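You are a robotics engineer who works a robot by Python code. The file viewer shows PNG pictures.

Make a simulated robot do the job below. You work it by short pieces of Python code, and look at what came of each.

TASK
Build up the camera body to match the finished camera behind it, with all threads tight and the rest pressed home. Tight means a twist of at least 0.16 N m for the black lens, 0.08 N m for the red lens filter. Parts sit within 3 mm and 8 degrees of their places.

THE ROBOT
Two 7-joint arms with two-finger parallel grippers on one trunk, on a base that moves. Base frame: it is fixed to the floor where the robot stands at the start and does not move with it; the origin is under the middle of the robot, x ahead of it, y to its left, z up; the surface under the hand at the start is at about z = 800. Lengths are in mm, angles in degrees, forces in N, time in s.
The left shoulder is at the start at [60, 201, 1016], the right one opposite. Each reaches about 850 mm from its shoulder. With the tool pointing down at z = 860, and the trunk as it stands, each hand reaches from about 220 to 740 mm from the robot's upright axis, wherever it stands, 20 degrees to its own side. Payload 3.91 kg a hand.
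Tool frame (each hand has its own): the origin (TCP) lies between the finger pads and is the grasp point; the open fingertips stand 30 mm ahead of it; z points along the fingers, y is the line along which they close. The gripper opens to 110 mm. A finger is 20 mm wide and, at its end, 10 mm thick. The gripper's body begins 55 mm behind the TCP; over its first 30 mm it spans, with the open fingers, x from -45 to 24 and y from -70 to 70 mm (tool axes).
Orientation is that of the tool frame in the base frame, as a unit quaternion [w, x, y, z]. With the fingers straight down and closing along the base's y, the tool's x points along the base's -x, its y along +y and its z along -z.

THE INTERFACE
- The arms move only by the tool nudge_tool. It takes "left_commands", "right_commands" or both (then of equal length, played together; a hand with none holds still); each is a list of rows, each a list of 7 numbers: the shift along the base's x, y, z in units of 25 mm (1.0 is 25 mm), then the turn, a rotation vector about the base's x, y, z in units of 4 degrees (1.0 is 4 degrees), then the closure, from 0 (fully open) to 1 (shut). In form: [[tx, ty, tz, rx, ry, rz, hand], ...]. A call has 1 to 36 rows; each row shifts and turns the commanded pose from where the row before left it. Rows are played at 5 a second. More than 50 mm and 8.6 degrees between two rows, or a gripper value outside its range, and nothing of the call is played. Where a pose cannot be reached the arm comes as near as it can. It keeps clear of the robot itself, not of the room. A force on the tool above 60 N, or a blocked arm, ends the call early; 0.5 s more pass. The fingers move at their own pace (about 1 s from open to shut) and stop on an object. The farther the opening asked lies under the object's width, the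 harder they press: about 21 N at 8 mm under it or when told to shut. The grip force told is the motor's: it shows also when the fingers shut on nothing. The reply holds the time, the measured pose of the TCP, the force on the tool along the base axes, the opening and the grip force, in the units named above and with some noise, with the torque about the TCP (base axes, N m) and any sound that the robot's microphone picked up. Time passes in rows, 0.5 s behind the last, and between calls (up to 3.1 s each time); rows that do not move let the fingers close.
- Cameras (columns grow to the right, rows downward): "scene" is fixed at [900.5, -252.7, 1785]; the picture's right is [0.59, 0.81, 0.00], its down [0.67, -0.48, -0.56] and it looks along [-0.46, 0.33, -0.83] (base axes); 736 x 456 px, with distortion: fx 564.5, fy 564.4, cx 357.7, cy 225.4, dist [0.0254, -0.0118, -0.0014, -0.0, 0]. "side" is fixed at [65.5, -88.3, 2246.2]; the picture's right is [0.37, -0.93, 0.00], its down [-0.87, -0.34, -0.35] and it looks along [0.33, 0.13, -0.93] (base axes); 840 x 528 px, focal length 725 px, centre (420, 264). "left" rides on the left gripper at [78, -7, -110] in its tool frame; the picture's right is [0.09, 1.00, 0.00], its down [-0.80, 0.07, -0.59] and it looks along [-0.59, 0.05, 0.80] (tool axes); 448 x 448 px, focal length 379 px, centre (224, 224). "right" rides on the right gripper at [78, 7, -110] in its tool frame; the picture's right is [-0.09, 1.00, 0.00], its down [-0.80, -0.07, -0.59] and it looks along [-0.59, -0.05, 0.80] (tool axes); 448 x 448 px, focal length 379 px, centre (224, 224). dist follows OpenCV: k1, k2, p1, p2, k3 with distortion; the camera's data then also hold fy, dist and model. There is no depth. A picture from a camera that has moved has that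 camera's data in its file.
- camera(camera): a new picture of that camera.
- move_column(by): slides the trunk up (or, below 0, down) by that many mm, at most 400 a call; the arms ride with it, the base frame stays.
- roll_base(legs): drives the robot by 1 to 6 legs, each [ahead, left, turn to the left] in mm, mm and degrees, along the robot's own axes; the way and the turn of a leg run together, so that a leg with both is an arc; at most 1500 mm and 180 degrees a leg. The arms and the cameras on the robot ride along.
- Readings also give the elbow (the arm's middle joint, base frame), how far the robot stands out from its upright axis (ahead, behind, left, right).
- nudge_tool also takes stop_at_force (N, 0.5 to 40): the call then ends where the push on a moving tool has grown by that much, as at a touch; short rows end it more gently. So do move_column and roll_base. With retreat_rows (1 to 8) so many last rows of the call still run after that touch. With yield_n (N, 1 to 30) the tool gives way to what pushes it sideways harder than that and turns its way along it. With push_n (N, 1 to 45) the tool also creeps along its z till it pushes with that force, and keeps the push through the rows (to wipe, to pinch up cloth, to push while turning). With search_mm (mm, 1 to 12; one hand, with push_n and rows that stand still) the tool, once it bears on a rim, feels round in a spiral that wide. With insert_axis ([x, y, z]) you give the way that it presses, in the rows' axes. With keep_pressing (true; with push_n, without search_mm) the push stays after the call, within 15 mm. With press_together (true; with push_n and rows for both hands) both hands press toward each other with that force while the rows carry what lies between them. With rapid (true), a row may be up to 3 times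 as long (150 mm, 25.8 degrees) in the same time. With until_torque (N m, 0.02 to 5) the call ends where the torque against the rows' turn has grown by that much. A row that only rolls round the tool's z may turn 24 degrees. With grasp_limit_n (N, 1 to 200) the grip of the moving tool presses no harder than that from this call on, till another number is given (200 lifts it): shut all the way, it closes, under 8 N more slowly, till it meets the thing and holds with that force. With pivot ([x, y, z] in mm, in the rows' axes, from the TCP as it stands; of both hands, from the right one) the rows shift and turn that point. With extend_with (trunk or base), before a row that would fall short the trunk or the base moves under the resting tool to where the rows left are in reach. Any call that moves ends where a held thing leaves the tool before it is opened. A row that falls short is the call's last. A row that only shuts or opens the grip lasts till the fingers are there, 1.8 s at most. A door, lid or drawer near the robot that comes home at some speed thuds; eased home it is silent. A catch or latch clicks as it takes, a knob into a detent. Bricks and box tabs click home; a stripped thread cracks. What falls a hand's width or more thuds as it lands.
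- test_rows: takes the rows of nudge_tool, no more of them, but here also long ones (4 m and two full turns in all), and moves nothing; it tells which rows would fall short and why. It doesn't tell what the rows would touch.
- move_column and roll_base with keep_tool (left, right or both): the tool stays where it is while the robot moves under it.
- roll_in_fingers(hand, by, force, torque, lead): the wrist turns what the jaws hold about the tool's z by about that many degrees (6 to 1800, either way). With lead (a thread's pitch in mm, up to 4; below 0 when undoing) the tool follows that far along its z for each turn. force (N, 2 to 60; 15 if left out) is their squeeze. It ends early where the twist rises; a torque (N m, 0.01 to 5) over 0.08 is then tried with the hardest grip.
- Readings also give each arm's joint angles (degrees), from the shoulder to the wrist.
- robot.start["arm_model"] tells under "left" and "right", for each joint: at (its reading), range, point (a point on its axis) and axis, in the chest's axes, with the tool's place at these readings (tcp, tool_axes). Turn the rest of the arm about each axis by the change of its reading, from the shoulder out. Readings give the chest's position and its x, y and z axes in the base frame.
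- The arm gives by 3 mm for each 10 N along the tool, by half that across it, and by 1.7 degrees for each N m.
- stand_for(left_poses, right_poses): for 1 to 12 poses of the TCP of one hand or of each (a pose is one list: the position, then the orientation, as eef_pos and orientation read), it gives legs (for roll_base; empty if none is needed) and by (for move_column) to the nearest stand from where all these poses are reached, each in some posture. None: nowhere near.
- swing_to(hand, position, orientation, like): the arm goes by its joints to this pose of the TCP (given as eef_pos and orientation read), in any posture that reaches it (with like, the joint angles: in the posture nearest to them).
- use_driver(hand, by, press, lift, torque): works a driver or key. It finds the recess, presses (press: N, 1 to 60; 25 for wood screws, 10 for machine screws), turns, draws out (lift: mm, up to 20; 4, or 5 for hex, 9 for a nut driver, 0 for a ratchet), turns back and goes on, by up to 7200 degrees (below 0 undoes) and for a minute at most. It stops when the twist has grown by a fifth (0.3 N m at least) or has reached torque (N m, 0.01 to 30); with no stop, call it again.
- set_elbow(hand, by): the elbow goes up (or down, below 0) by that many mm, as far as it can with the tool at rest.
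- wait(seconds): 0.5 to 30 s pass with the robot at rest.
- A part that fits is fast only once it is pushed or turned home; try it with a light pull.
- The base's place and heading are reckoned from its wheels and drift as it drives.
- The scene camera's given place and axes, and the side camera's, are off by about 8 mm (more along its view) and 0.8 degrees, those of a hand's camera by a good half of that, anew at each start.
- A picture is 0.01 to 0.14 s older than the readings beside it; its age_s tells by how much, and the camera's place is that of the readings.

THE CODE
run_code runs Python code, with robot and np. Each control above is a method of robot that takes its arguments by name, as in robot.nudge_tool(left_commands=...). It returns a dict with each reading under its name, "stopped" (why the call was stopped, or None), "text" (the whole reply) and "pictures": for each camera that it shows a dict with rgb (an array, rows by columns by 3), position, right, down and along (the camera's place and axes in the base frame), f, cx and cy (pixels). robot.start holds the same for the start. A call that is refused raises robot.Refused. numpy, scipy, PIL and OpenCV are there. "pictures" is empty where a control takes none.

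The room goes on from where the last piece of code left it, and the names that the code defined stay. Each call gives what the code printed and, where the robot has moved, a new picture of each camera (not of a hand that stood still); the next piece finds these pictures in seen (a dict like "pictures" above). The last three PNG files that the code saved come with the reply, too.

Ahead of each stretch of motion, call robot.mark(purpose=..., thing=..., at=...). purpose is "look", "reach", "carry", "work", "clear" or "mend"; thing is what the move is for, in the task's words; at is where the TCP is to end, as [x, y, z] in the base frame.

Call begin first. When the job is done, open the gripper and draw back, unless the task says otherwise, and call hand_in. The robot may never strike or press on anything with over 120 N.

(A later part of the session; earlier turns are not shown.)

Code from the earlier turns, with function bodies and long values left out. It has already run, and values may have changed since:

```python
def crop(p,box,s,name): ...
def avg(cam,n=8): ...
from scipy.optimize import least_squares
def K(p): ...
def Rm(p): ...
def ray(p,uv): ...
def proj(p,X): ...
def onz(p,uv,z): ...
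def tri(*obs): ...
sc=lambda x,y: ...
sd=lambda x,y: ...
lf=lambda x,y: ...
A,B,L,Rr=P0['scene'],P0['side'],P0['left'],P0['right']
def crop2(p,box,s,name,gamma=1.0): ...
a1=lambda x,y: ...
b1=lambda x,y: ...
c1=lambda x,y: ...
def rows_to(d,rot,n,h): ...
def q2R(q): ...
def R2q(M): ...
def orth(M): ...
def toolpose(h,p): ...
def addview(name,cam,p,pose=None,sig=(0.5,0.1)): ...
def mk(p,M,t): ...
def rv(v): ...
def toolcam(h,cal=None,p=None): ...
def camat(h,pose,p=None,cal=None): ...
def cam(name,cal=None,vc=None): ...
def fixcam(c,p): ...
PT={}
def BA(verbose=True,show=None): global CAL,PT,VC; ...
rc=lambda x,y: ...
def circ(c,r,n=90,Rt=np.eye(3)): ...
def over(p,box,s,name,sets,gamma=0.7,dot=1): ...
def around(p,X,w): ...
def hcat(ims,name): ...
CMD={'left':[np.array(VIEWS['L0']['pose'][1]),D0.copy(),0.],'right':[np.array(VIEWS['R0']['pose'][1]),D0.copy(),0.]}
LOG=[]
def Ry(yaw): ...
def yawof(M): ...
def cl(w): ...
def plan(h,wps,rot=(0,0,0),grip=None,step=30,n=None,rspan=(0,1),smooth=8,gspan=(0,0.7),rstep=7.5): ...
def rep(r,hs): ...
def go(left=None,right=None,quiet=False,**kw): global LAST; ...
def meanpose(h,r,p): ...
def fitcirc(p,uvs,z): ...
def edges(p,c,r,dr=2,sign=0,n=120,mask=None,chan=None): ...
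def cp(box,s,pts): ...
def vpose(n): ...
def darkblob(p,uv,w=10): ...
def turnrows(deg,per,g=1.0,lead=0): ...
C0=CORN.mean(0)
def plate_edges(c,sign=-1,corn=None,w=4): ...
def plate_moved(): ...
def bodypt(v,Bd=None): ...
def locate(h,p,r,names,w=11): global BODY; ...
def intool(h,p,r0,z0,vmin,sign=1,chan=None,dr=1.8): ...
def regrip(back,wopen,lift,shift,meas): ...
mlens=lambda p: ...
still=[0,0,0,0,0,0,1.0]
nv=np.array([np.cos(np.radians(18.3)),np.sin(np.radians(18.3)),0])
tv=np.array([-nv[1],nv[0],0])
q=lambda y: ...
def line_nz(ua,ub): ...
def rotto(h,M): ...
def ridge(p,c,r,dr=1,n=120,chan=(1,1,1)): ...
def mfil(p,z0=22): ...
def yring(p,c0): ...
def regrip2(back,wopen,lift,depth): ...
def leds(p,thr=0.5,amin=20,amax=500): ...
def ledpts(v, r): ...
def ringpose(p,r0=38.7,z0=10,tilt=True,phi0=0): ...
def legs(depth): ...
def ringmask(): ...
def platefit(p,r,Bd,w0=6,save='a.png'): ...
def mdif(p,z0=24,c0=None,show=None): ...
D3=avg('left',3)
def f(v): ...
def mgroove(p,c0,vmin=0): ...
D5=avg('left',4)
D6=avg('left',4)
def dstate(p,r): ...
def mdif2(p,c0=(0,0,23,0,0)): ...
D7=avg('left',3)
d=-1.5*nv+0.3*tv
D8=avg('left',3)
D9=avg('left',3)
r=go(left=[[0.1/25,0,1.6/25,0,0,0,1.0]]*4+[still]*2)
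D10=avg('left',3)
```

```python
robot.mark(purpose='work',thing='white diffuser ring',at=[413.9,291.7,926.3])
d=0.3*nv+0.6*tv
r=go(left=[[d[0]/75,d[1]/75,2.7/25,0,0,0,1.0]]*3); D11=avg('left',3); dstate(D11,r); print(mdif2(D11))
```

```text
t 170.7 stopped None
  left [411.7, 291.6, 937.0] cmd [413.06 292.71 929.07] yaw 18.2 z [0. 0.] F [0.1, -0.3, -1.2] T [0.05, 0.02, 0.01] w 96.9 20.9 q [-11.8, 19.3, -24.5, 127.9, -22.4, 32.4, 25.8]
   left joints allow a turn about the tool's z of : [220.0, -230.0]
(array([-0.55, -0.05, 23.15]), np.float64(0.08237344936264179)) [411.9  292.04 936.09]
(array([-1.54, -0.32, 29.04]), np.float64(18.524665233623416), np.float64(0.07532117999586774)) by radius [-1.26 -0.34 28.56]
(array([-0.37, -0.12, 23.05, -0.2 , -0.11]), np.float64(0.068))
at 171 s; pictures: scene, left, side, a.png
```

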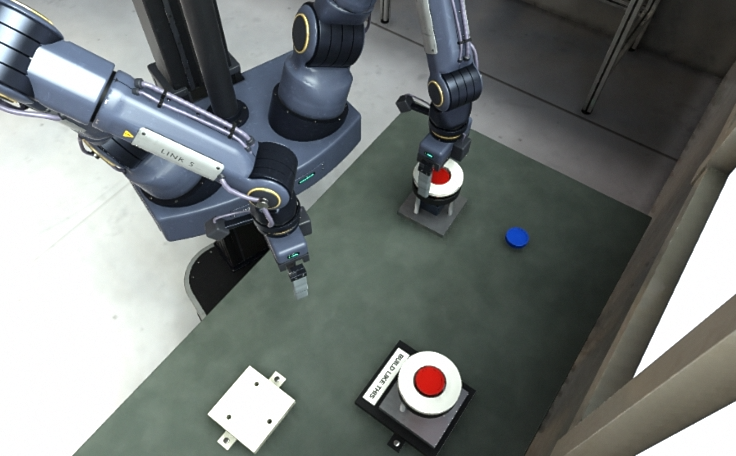

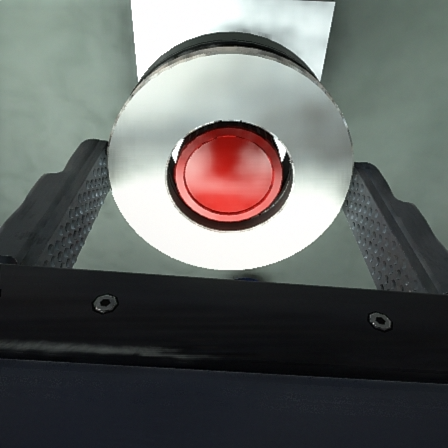

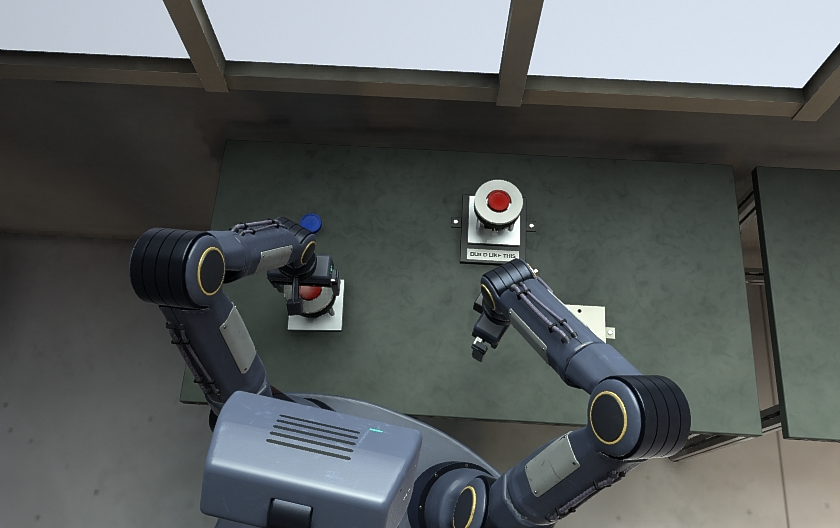

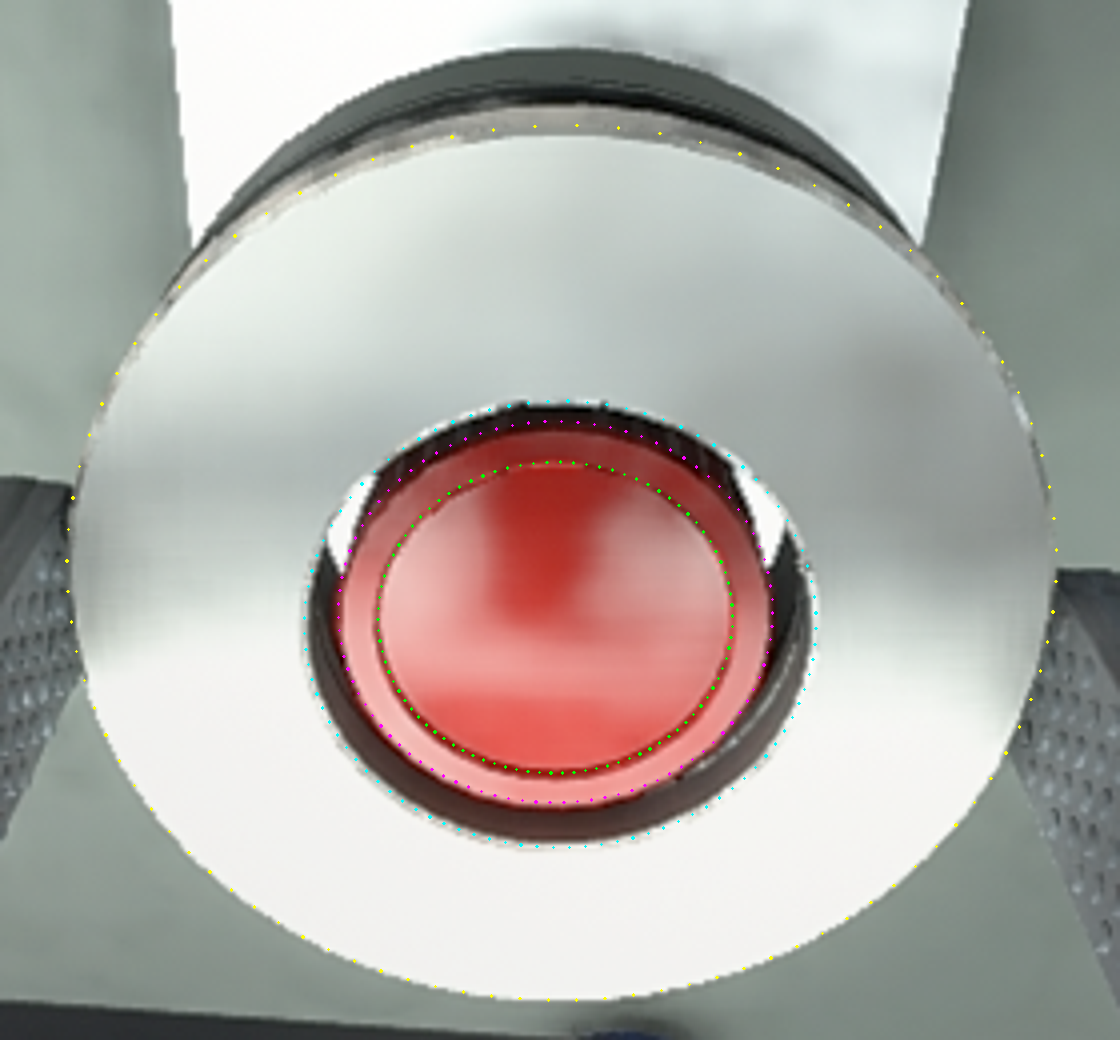

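```python
d=0.3*nv
r=go(left=[[d[0]/75,d[1]/75,-1.5/25,0,0,0,1.0]]*3+[[0,0,-1.0/25,0,0,0,1.0]]*10+[still]*2); D12=avg('left',3); dstate(D12,r); print(mdif2(D12))
```

```text
t 173.8 stopped None
  left [413.4, 291.5, 927.5] cmd [413.34 292.8  914.57] yaw 18.1 z [-0.02  0.11] F [0.0, 2.3, 15.9] T [0.13, 0.04, -0.05] w 96.9 21.1 q [-11.3, 21.2, -24.7, 127.9, -22.6, 30.4, 25.8]
   left_mean force : [-0.8, 2.6, 16.49]
   right_mean force : [0.11, -0.41, -0.25]
   left joints allow a turn about the tool's z of : [230.0, -230.0]
(array([ 1.74,  0.06, 18.52]), np.float64(0.29630901821549216)) [412.45 291.86 926.45]
(array([ 0.84, -0.5 , 19.47]), np.float64(18.331972622570287), np.float64(0.06435360319496297)) by radius [ 0.3  -0.44 20.38]
(array([ 0.5 ,  0.04, 21.35, -1.22, -2.87]), np.float64(0.063))
at 174 s; pictures: scene, left, side, a.png
```

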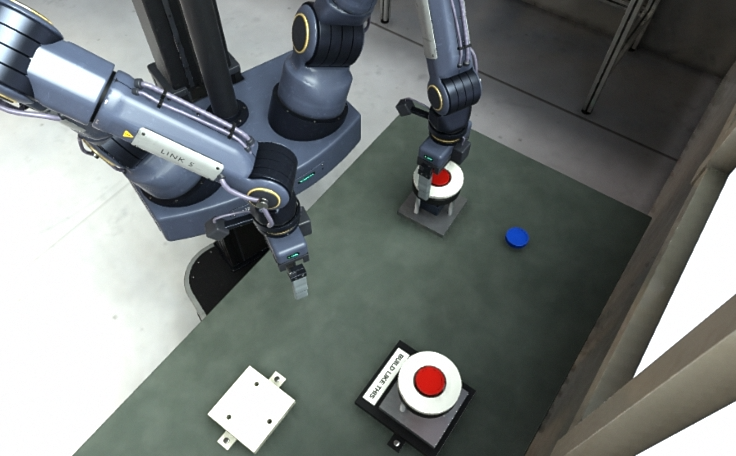

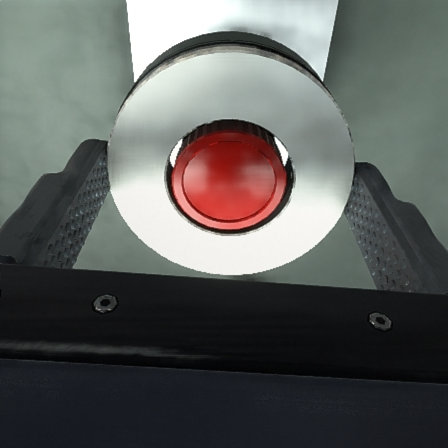

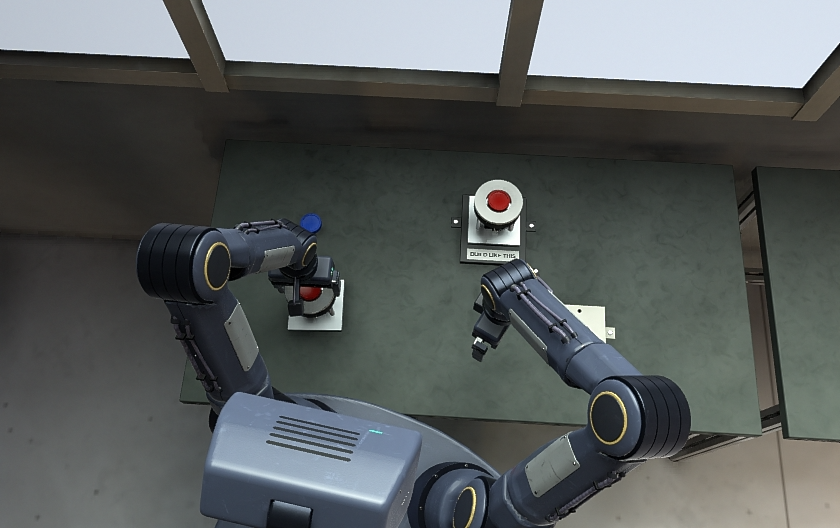

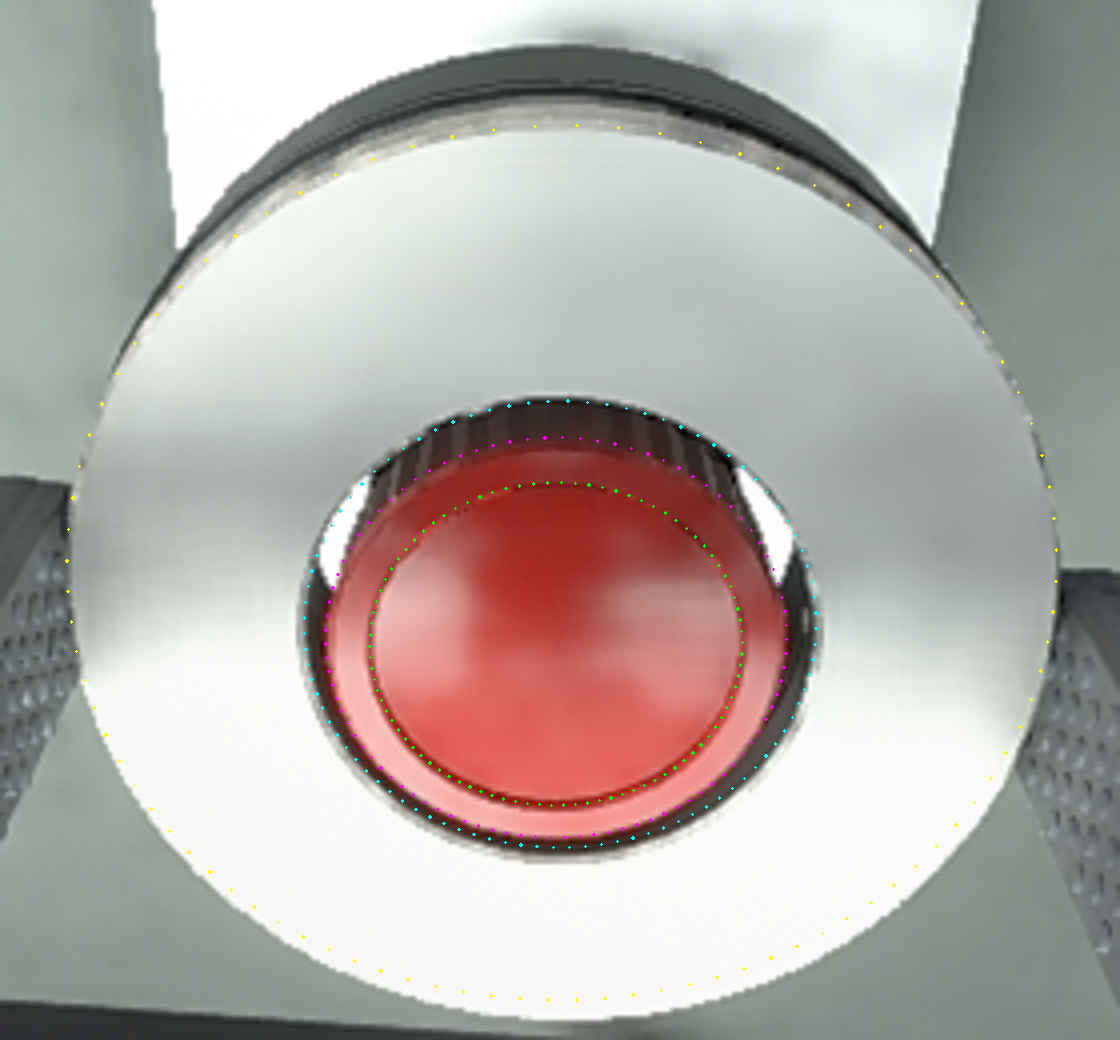

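```python
d=-1.2*nv-0.4*tv
r=go(left=[[0,0,1.6/25,0,0,0,1.0]]*2+[[d[0]/50,d[1]/50,0.9/25,0,0,0,1.0]]*2+[still]+[[0,0,-1/25,0,0,0,1.0]]*3+[still]*2); D13=avg('left',3); dstate(D13,r); print(mdif2(D13))
```

```text
t 175.9 stopped None
  left [413.1, 293.2, 926.6] cmd [412.33 292.04 916.57] yaw 18.3 z [0.11 0.02] F [0.7, 1.6, 8.7] T [-0.02, 0.01, 0.0] w 96.9 20.5 q [-11.0, 21.2, -24.5, 128.1, -22.3, 30.1, 25.6]
   left_mean force : [1.03, 0.93, 7.77]
   right_mean force : [0.25, -0.26, 0.41]
   left joints allow a turn about the tool's z of : [230.0, -230.0]
(array([ 0.31,  0.58, 20.75]), np.float64(0.19035151035405207)) [412.47 291.94 926.87]
(array([-0.74, -0.42, 19.23]), np.float64(18.54855209753359), np.float64(0.09088754876264638)) by radius [-0.37 -0.45 18.62]
(array([ 0.17,  0.09, 21.44, -1.03, -0.97]), np.float64(0.097))
at 176 s; pictures: scene, side, a.png
```

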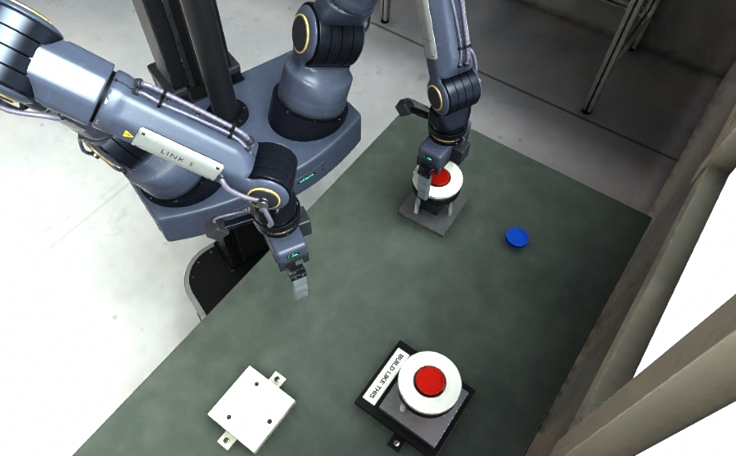

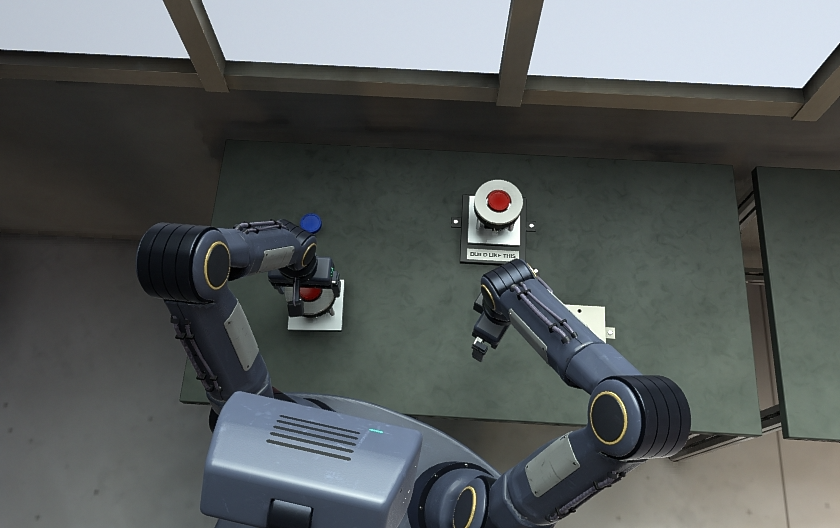

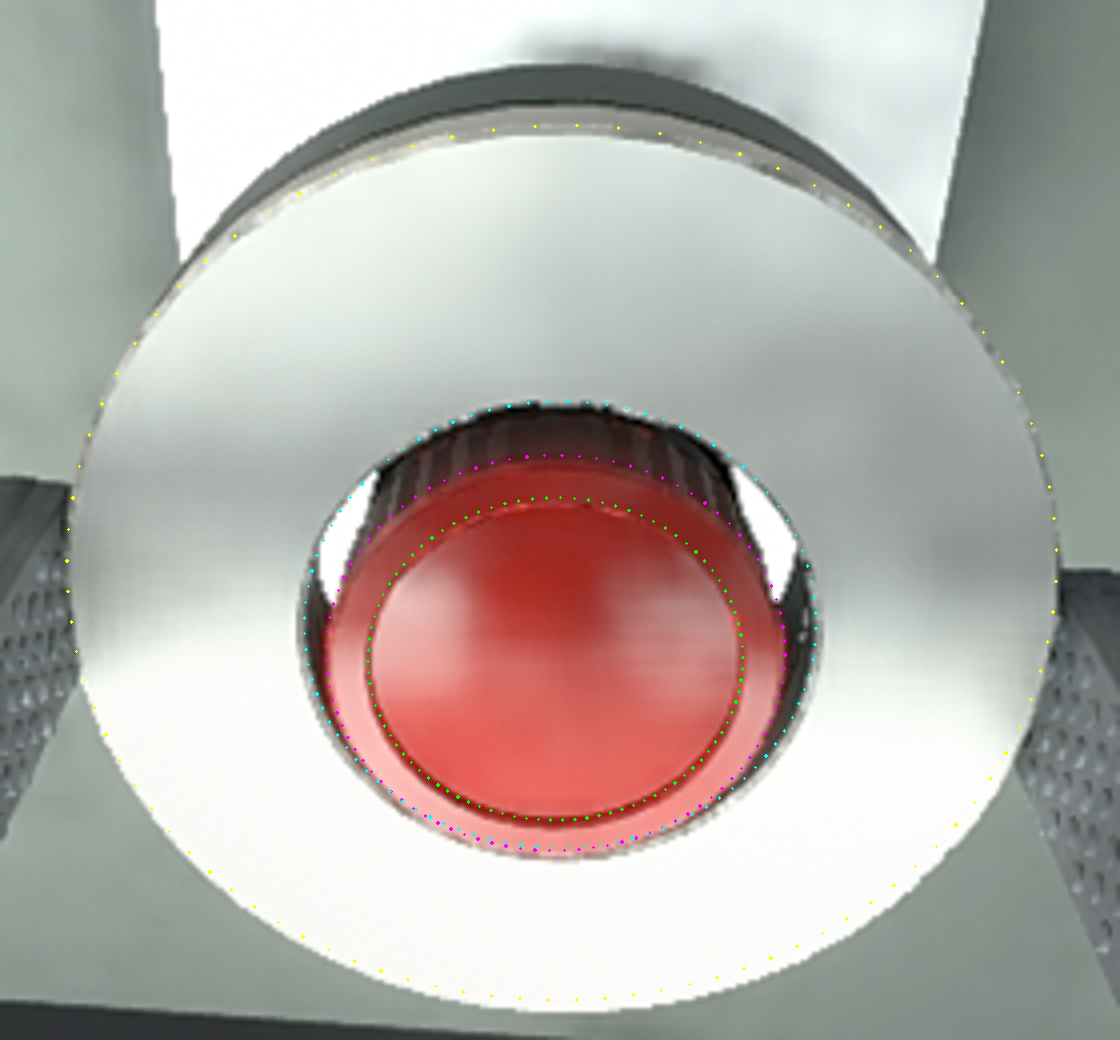

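```python
r=go(left=[[0,0,-0.8/25,0,0,0,1.0]]*3+[still]*2); D14=avg('left',3); dstate(D14,r); print(mdif2(D14))
```

```text
t 177.0 stopped None
  left [413.1, 293.2, 926.5] cmd [412.33 292.04 914.17] yaw 18.3 z [0.11 0.02] F [-0.4, 1.5, 17.5] T [-0.01, 0.01, 0.01] w 96.9 21.1 q [-10.9, 21.3, -24.5, 128.0, -22.2, 30.1, 25.6]
   left_mean force : [-0.04, 1.17, 17.63]
   right_mean force : [0.34, 0.17, 0.01]
   left joints allow a turn about the tool's z of : [230.0, -230.0]
(array([ 0.32,  0.56, 20.78]), np.float64(0.20215479742733322)) [412.39 291.85 926.79]
(array([-0.78, -0.44, 19.15]), np.float64(18.52059714576004), np.float64(0.08304616726242742)) by radius [-0.52 -0.46 18.72]
(array([ 0.14,  0.04, 21.47, -1.13, -0.88]), np.float64(0.078))
at 177 s; pictures: scene, side, a.png
```

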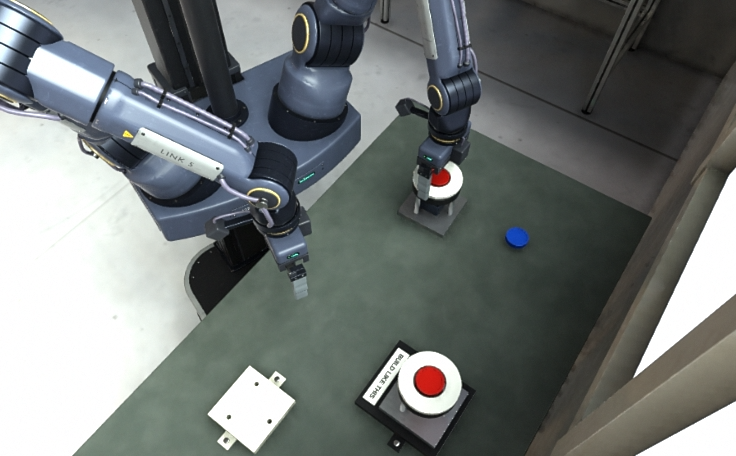

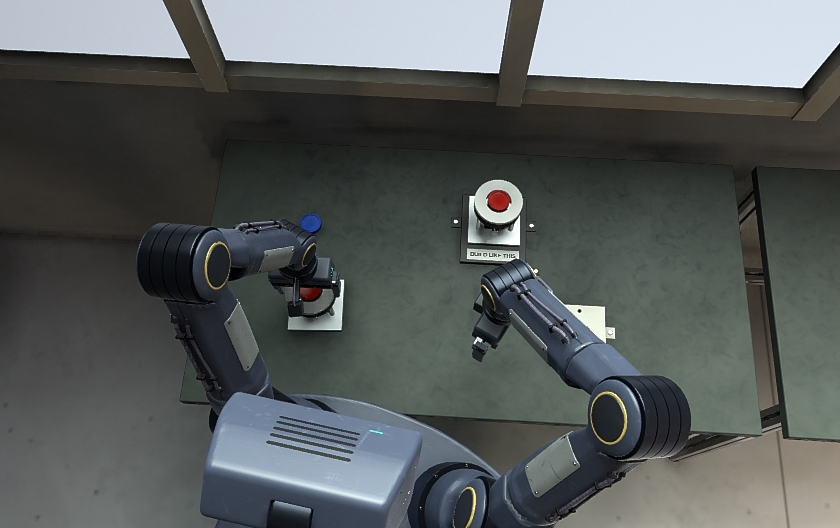

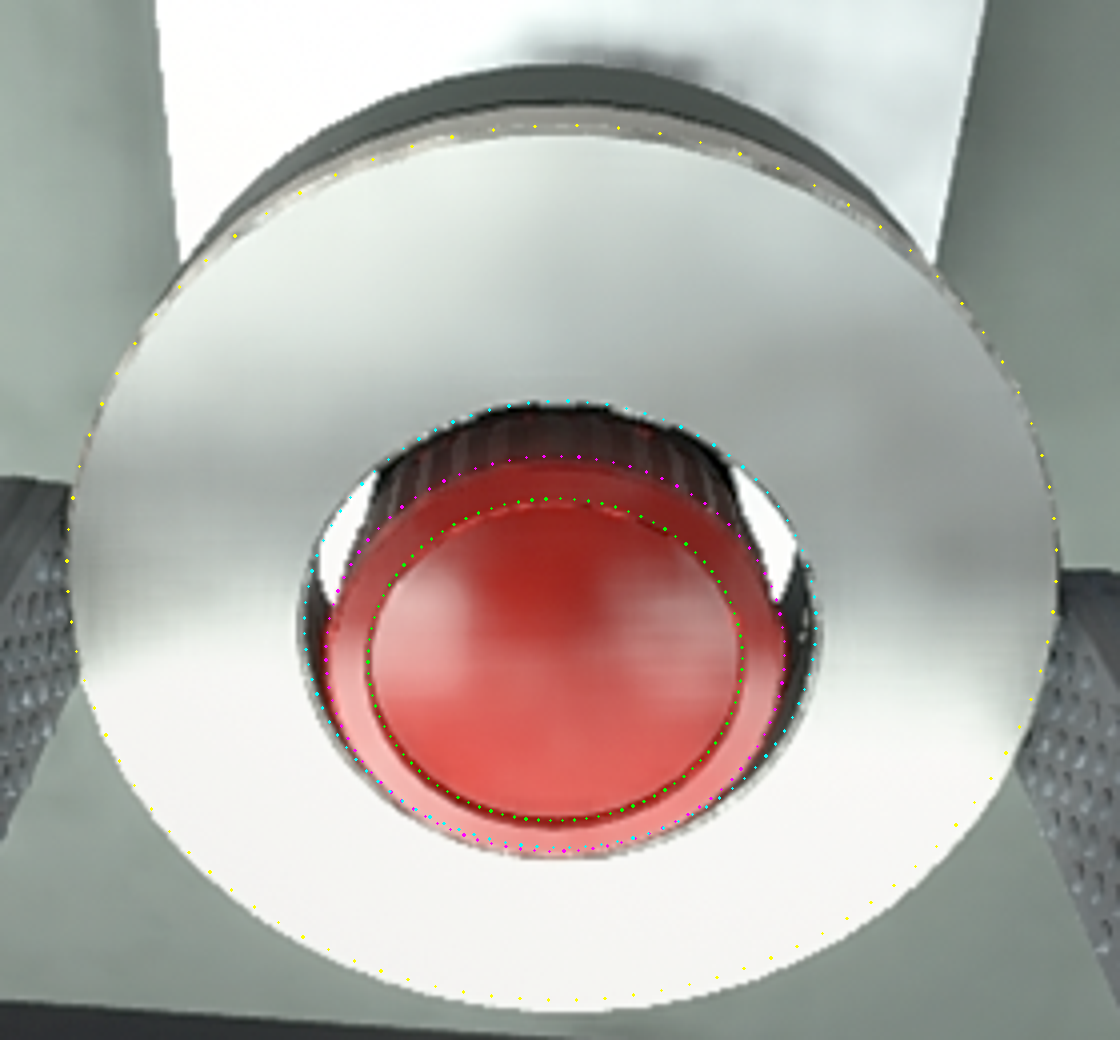

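```python
robot.mark(purpose='work',thing='white diffuser ring',at=[413,292,933])
g1,g2=cl(106),cl(66)
r=go(left=[[0,0,1.7/25,0,0,0,1.0]]*2+[[0,0,0,0,0,0,g1]]+[[0,-0.1/25,5.3/25,0,0,0,g1]]*3); D15=avg('left',3)
zt=meanpose('left',r,D15)[1][2]; v,er=mdif2(D15,(0,0,zt-904.5,0,0)); print(zt,v,er, mgroove(D15,[0,0,zt-907.5],100))
crop2(D15,(90,10,370,280),4,'b.png',0.7)
if v[2]>32.5:
    r=go(left=[[0,0,0,0,0,0,g2]])
    if r['left_gripper_width']<70:
        dz=v[2]-30
        r=go(left=[[0,0,-dz/75,0,0,0,g2]]*3+[[0,0,-1/25,0,0,0,g2]]*6+[[0,0,0,0,0,0,g2]]*2); D16=avg('left',3)
        zt=meanpose('left',r,D16)[1][2]; print(zt,mgroove(D16,[0,0,zt-907.5],100)); crop2(D16,(90,10,370,280),4,'a.png',0.7)
```

```text
t 179.1 stopped None
  left [413.3, 290.1, 940.6] cmd [412.33 291.74 933.47] yaw 18.3 z [-0.23 -0.04] F [-0.1, -0.7, 0.3] T [0.01, 0.02, -0.01] w 106.0 0.0 q [-12.3, 18.7, -24.4, 127.6, -22.2, 33.6, 25.9]
   left joints allow a turn about the tool's z of : [220.0, -230.0]
940.3979363610817 [ 0.03  1.06 35.3   0.15 -0.35] 0.096 (array([-0.72,  0.82, 32.9 ]), np.float64(18.413984661041997), np.float64(0.059153390539048445))
t 180.0 stopped None
  left [413.6, 290.5, 940.5] cmd [412.33 291.74 933.47] yaw 18.3 z [0.08 0.24] F [-0.2, 0.2, 0.0] T [0.0, -0.01, 0.0] w 65.9 0.0 q [-12.7, 18.7, -24.7, 127.7, -22.8, 33.3, 26.7]
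   left_mean force : [0.27, 0.1, -0.01]
   right_mean force : [-0.2, -0.08, 0.04]
   left joints allow a turn about the tool's z of : [220.0, -230.0]
t 182.3 stopped None
  left [412.3, 291.7, 935.8] cmd [412.33 291.74 922.17] yaw 18.3 z [-0.02  0.11] F [-0.5, -1.8, 17.3] T [-0.06, 0.04, -0.01] w 65.5 0.0 q [-11.6, 19.8, -24.4, 127.9, -22.3, 31.8, 25.9]
   left_mean force : [-0.6, -1.64, 17.68]
   right_mean force : [0.39, -0.11, -0.2]
   left joints allow a turn about the tool's z of : [220.0, -230.0]
   heard : snap
934.5999418961403 (array([-0.76,  0.64, 27.1 ]), np.float64(18.423657511357767), np.float64(0.07284000823990588))
at 182 s; pictures: scene, left, side, b.png, a.png
```

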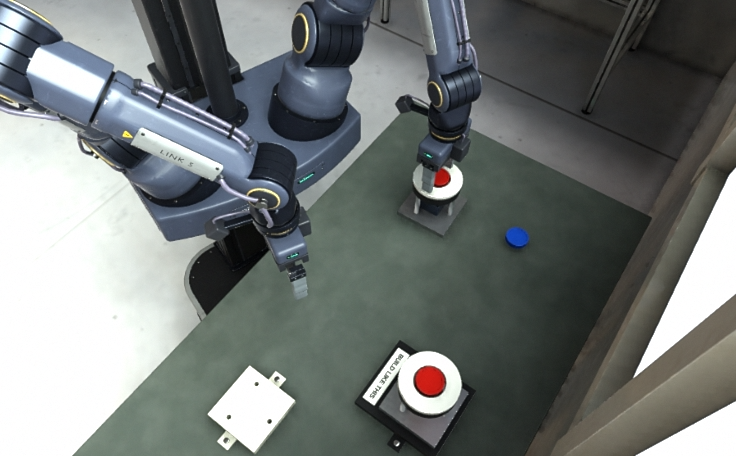

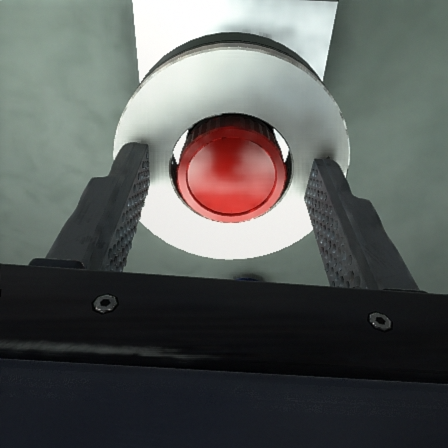

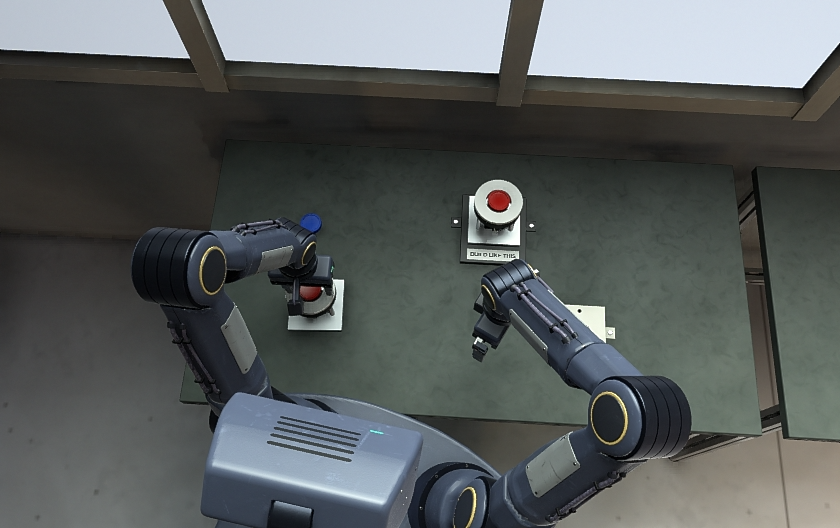

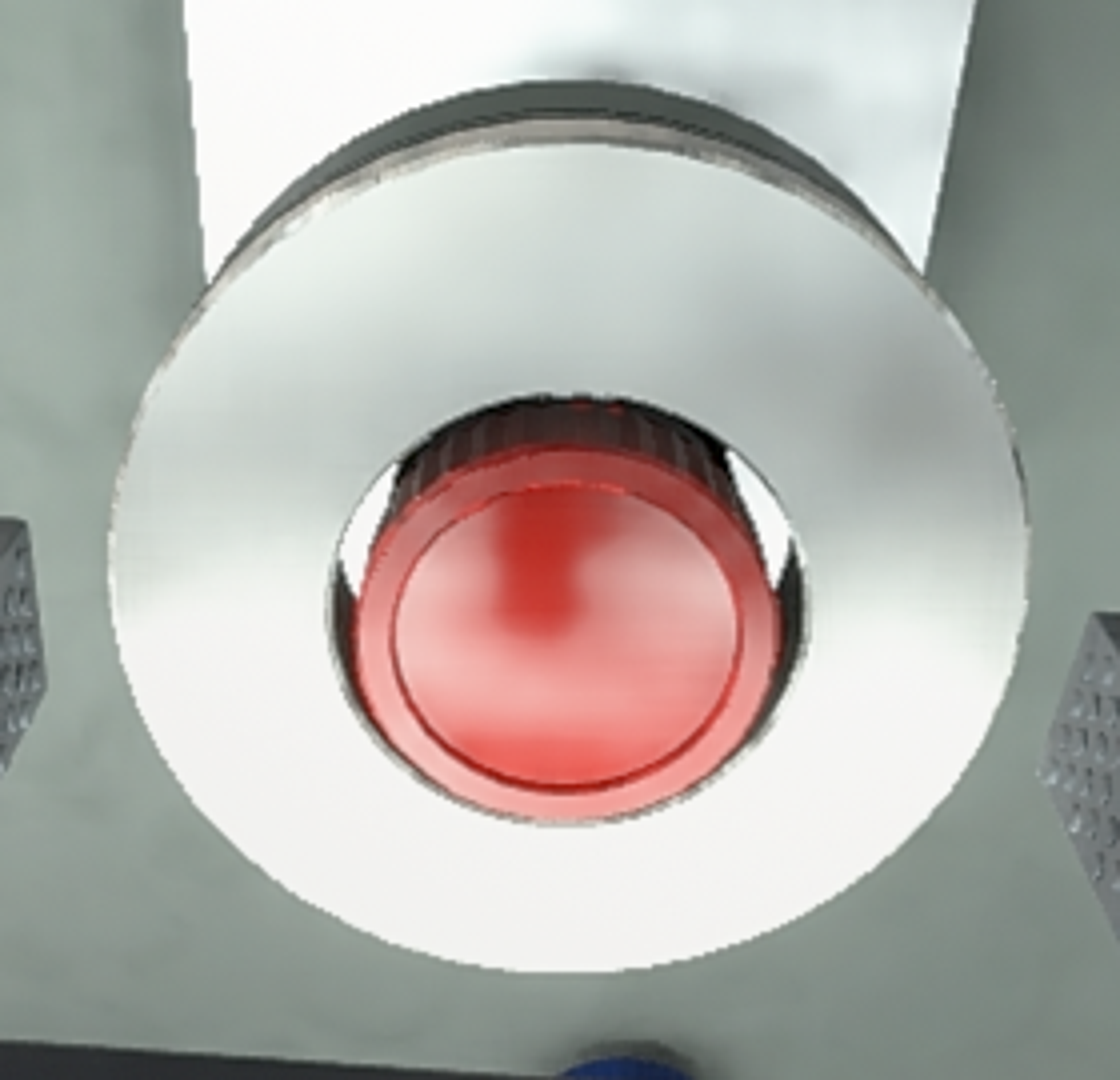

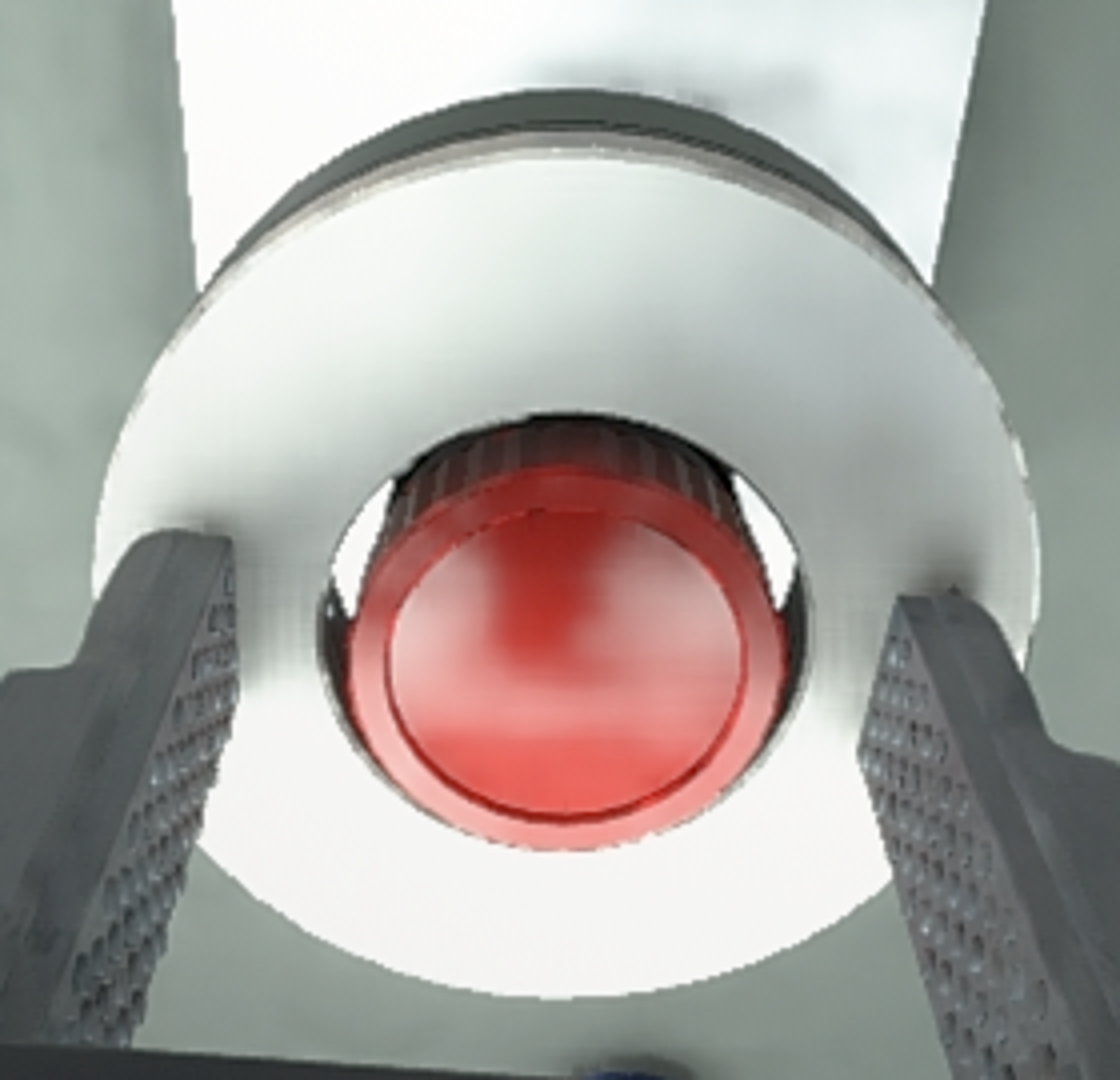

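```python
CMD['left'][1],CMD['left'][0]=meanpose('left',r,D16); CMD['left'][0][2]-=5
robot.mark(purpose='clear',thing='white diffuser ring',at=[385,375,1060])
r=go(left=plan('left',[(412.5,292,975),(385,375,1060)],grip=0.0,gspan=(0.2,0.9),step=28))
cL=camat('left',meanpose('left',r,robot.camera(camera='left')['pictures']['left']),avg('left',4))
cA2=fixcam('scene',avg('scene',6)); cB2=fixcam('side',avg('side',6))
def top(c0,r0,chan,cs):
    c0=np.array(c0,float)
    for d in (3.5,2.5):
        E=[edges(c,c0,r0,d,-1,chan=chan) for c in cs]
        c0=tri(*[(c,proj(c,fitcirc(c,e,c0[2])[0])[0]) for c,e in zip(cs,E)])[0]
    return c0
print('build diffuser',top([413,291,903],49,None,[cA2,cB2]),'filter',top([413,291,907.5],22.7,(1,-1,0),[cA2,cB2]),'plate z',C0[2])
print('model diffuser',top(PT['m_diff'],49,None,[cA2,cB2]),'filter',top(PT['m_red'],22.7,(1,-1,0),[cA2,cB2]),'plate z',PT['m_plR'][2],'base z',PT['m_nearR'][2])
hcat([crop2(cA2,(390,150,480,245),7,'a.png',0.7),crop2(cA2,(350,335,485,456),5.5,'a.png',0.7)],'a.png')
hcat([crop2(cB2,(275,255,360,340),8,'b.png',0.7),crop2(cB2,(452,172,537,272),8,'b.png',0.7)],'b.png')
print('blue moved px',np.abs(cA2['rgb'][220:255,500:535].astype(int)-A['rgb'][220:255,500:535]).mean())
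print([ (x['t'],x['heard']) for x in LOG if 'heard' in x])
```

```text
t 184.3 stopped None
  left [385.8, 374.4, 1060.5] cmd [ 385.  375. 1060.] yaw 18.2 z [ 0.04 -0.23] F [-0.8, -0.2, -0.2] T [0.01, 0.02, 0.0] w 110.0 0.0 q [-10.5, -4.5, -27.3, 118.2, -24.0, 61.9, 12.1]
   left joints allow a turn about the tool's z of : [230.0, -160.0]
build diffuser [413.59 291.65 902.6 ] filter [413.53 291.78 907.56] plate z 810.5311048871125
model diffuser [724.27  12.13 914.7 ] filter [724.26  12.35 919.17] plate z 822.1691204717863 base z 810.3848117622216
blue moved px 1.4057142857142857
[(143.2, 'snap'), (166.8, 'snap'), (169.8, 'pop'), (182.3, 'snap')]
at 184 s; pictures: scene, left, side, a.png, b.png
```

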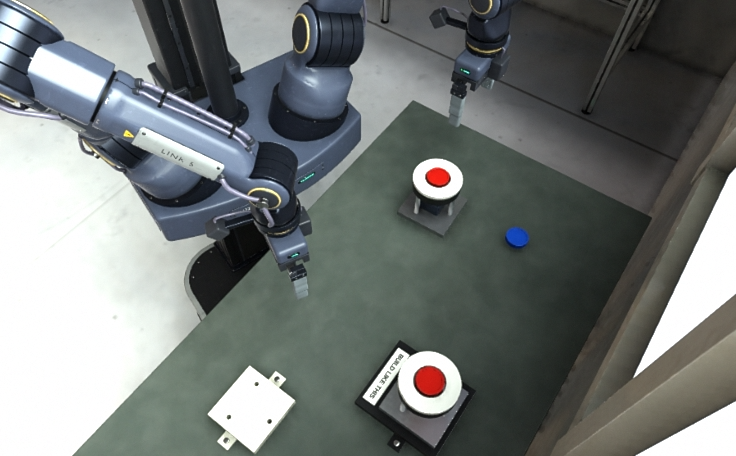

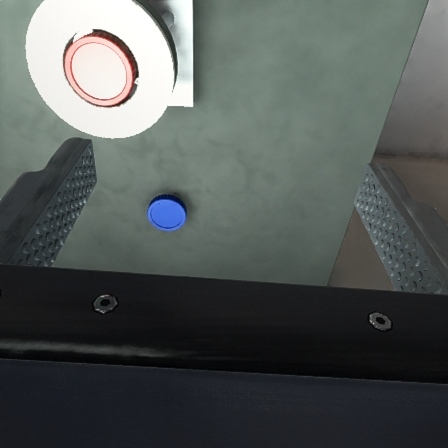

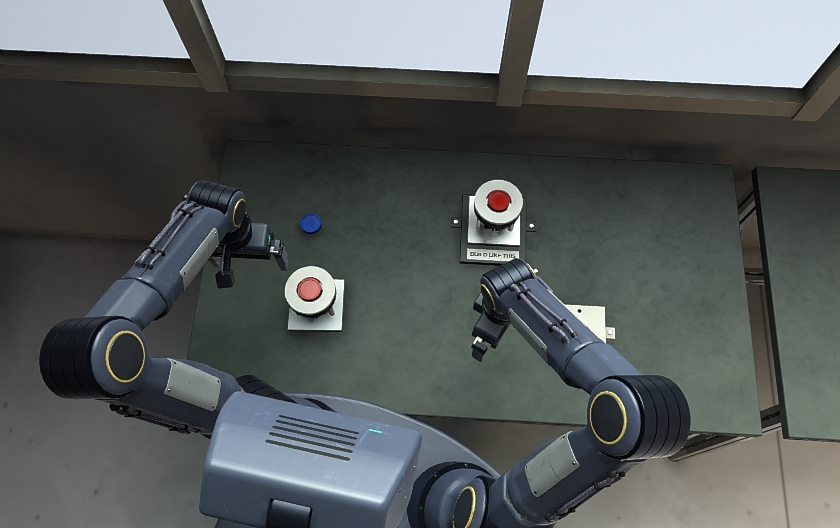

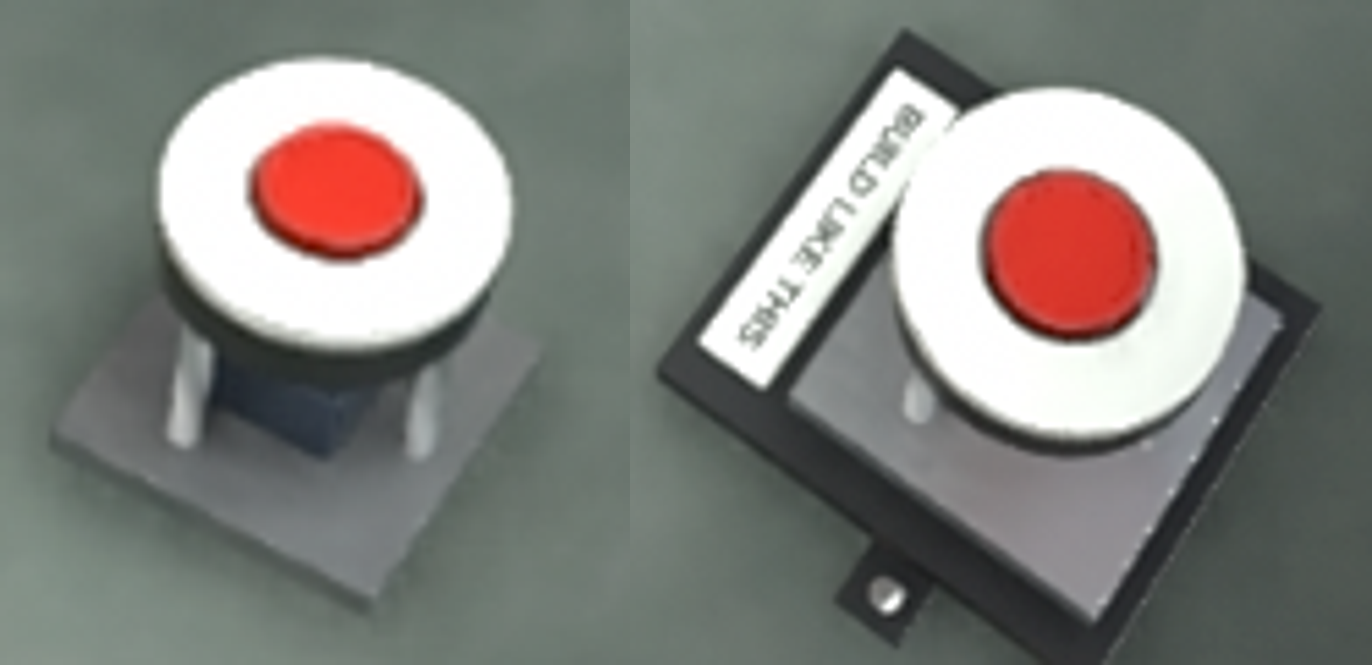

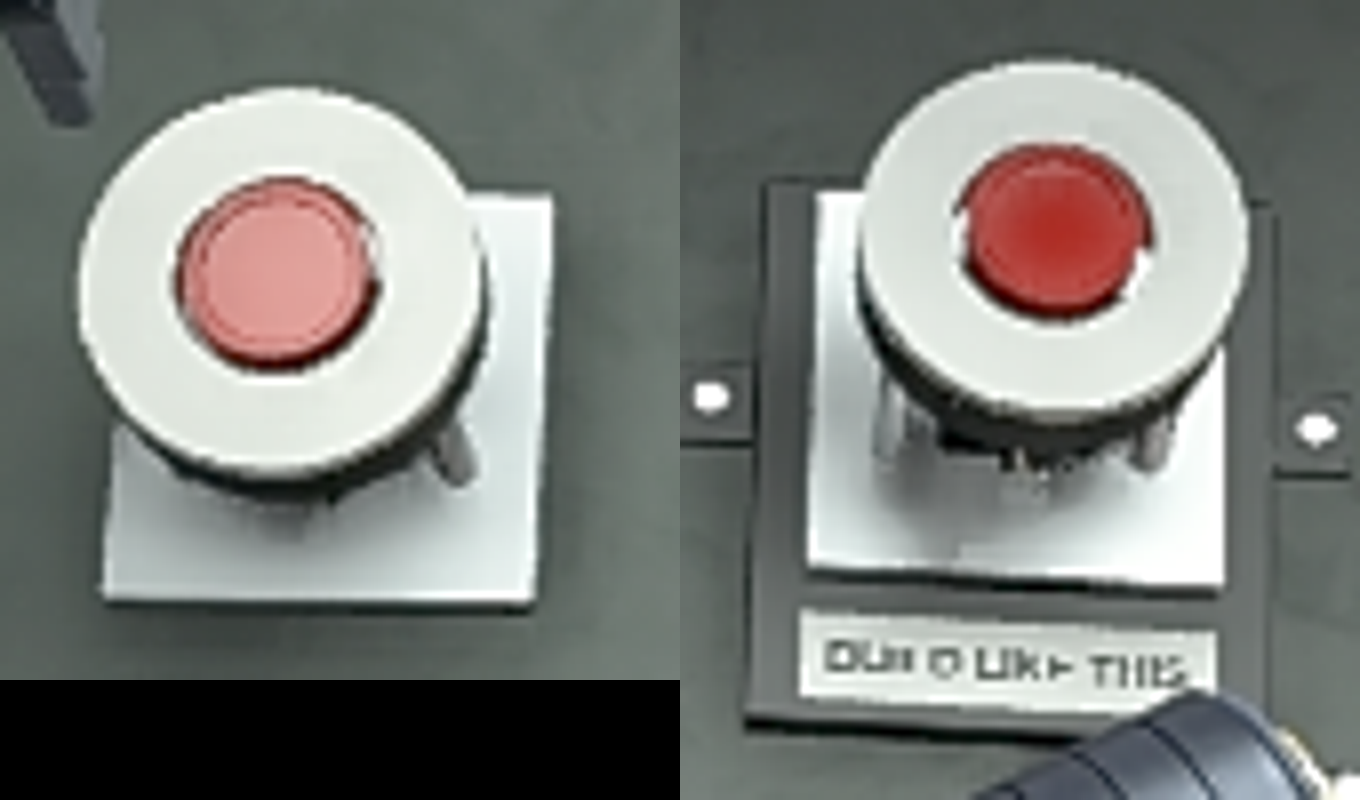

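Request:
hand_in()

```text
Handed in.
```

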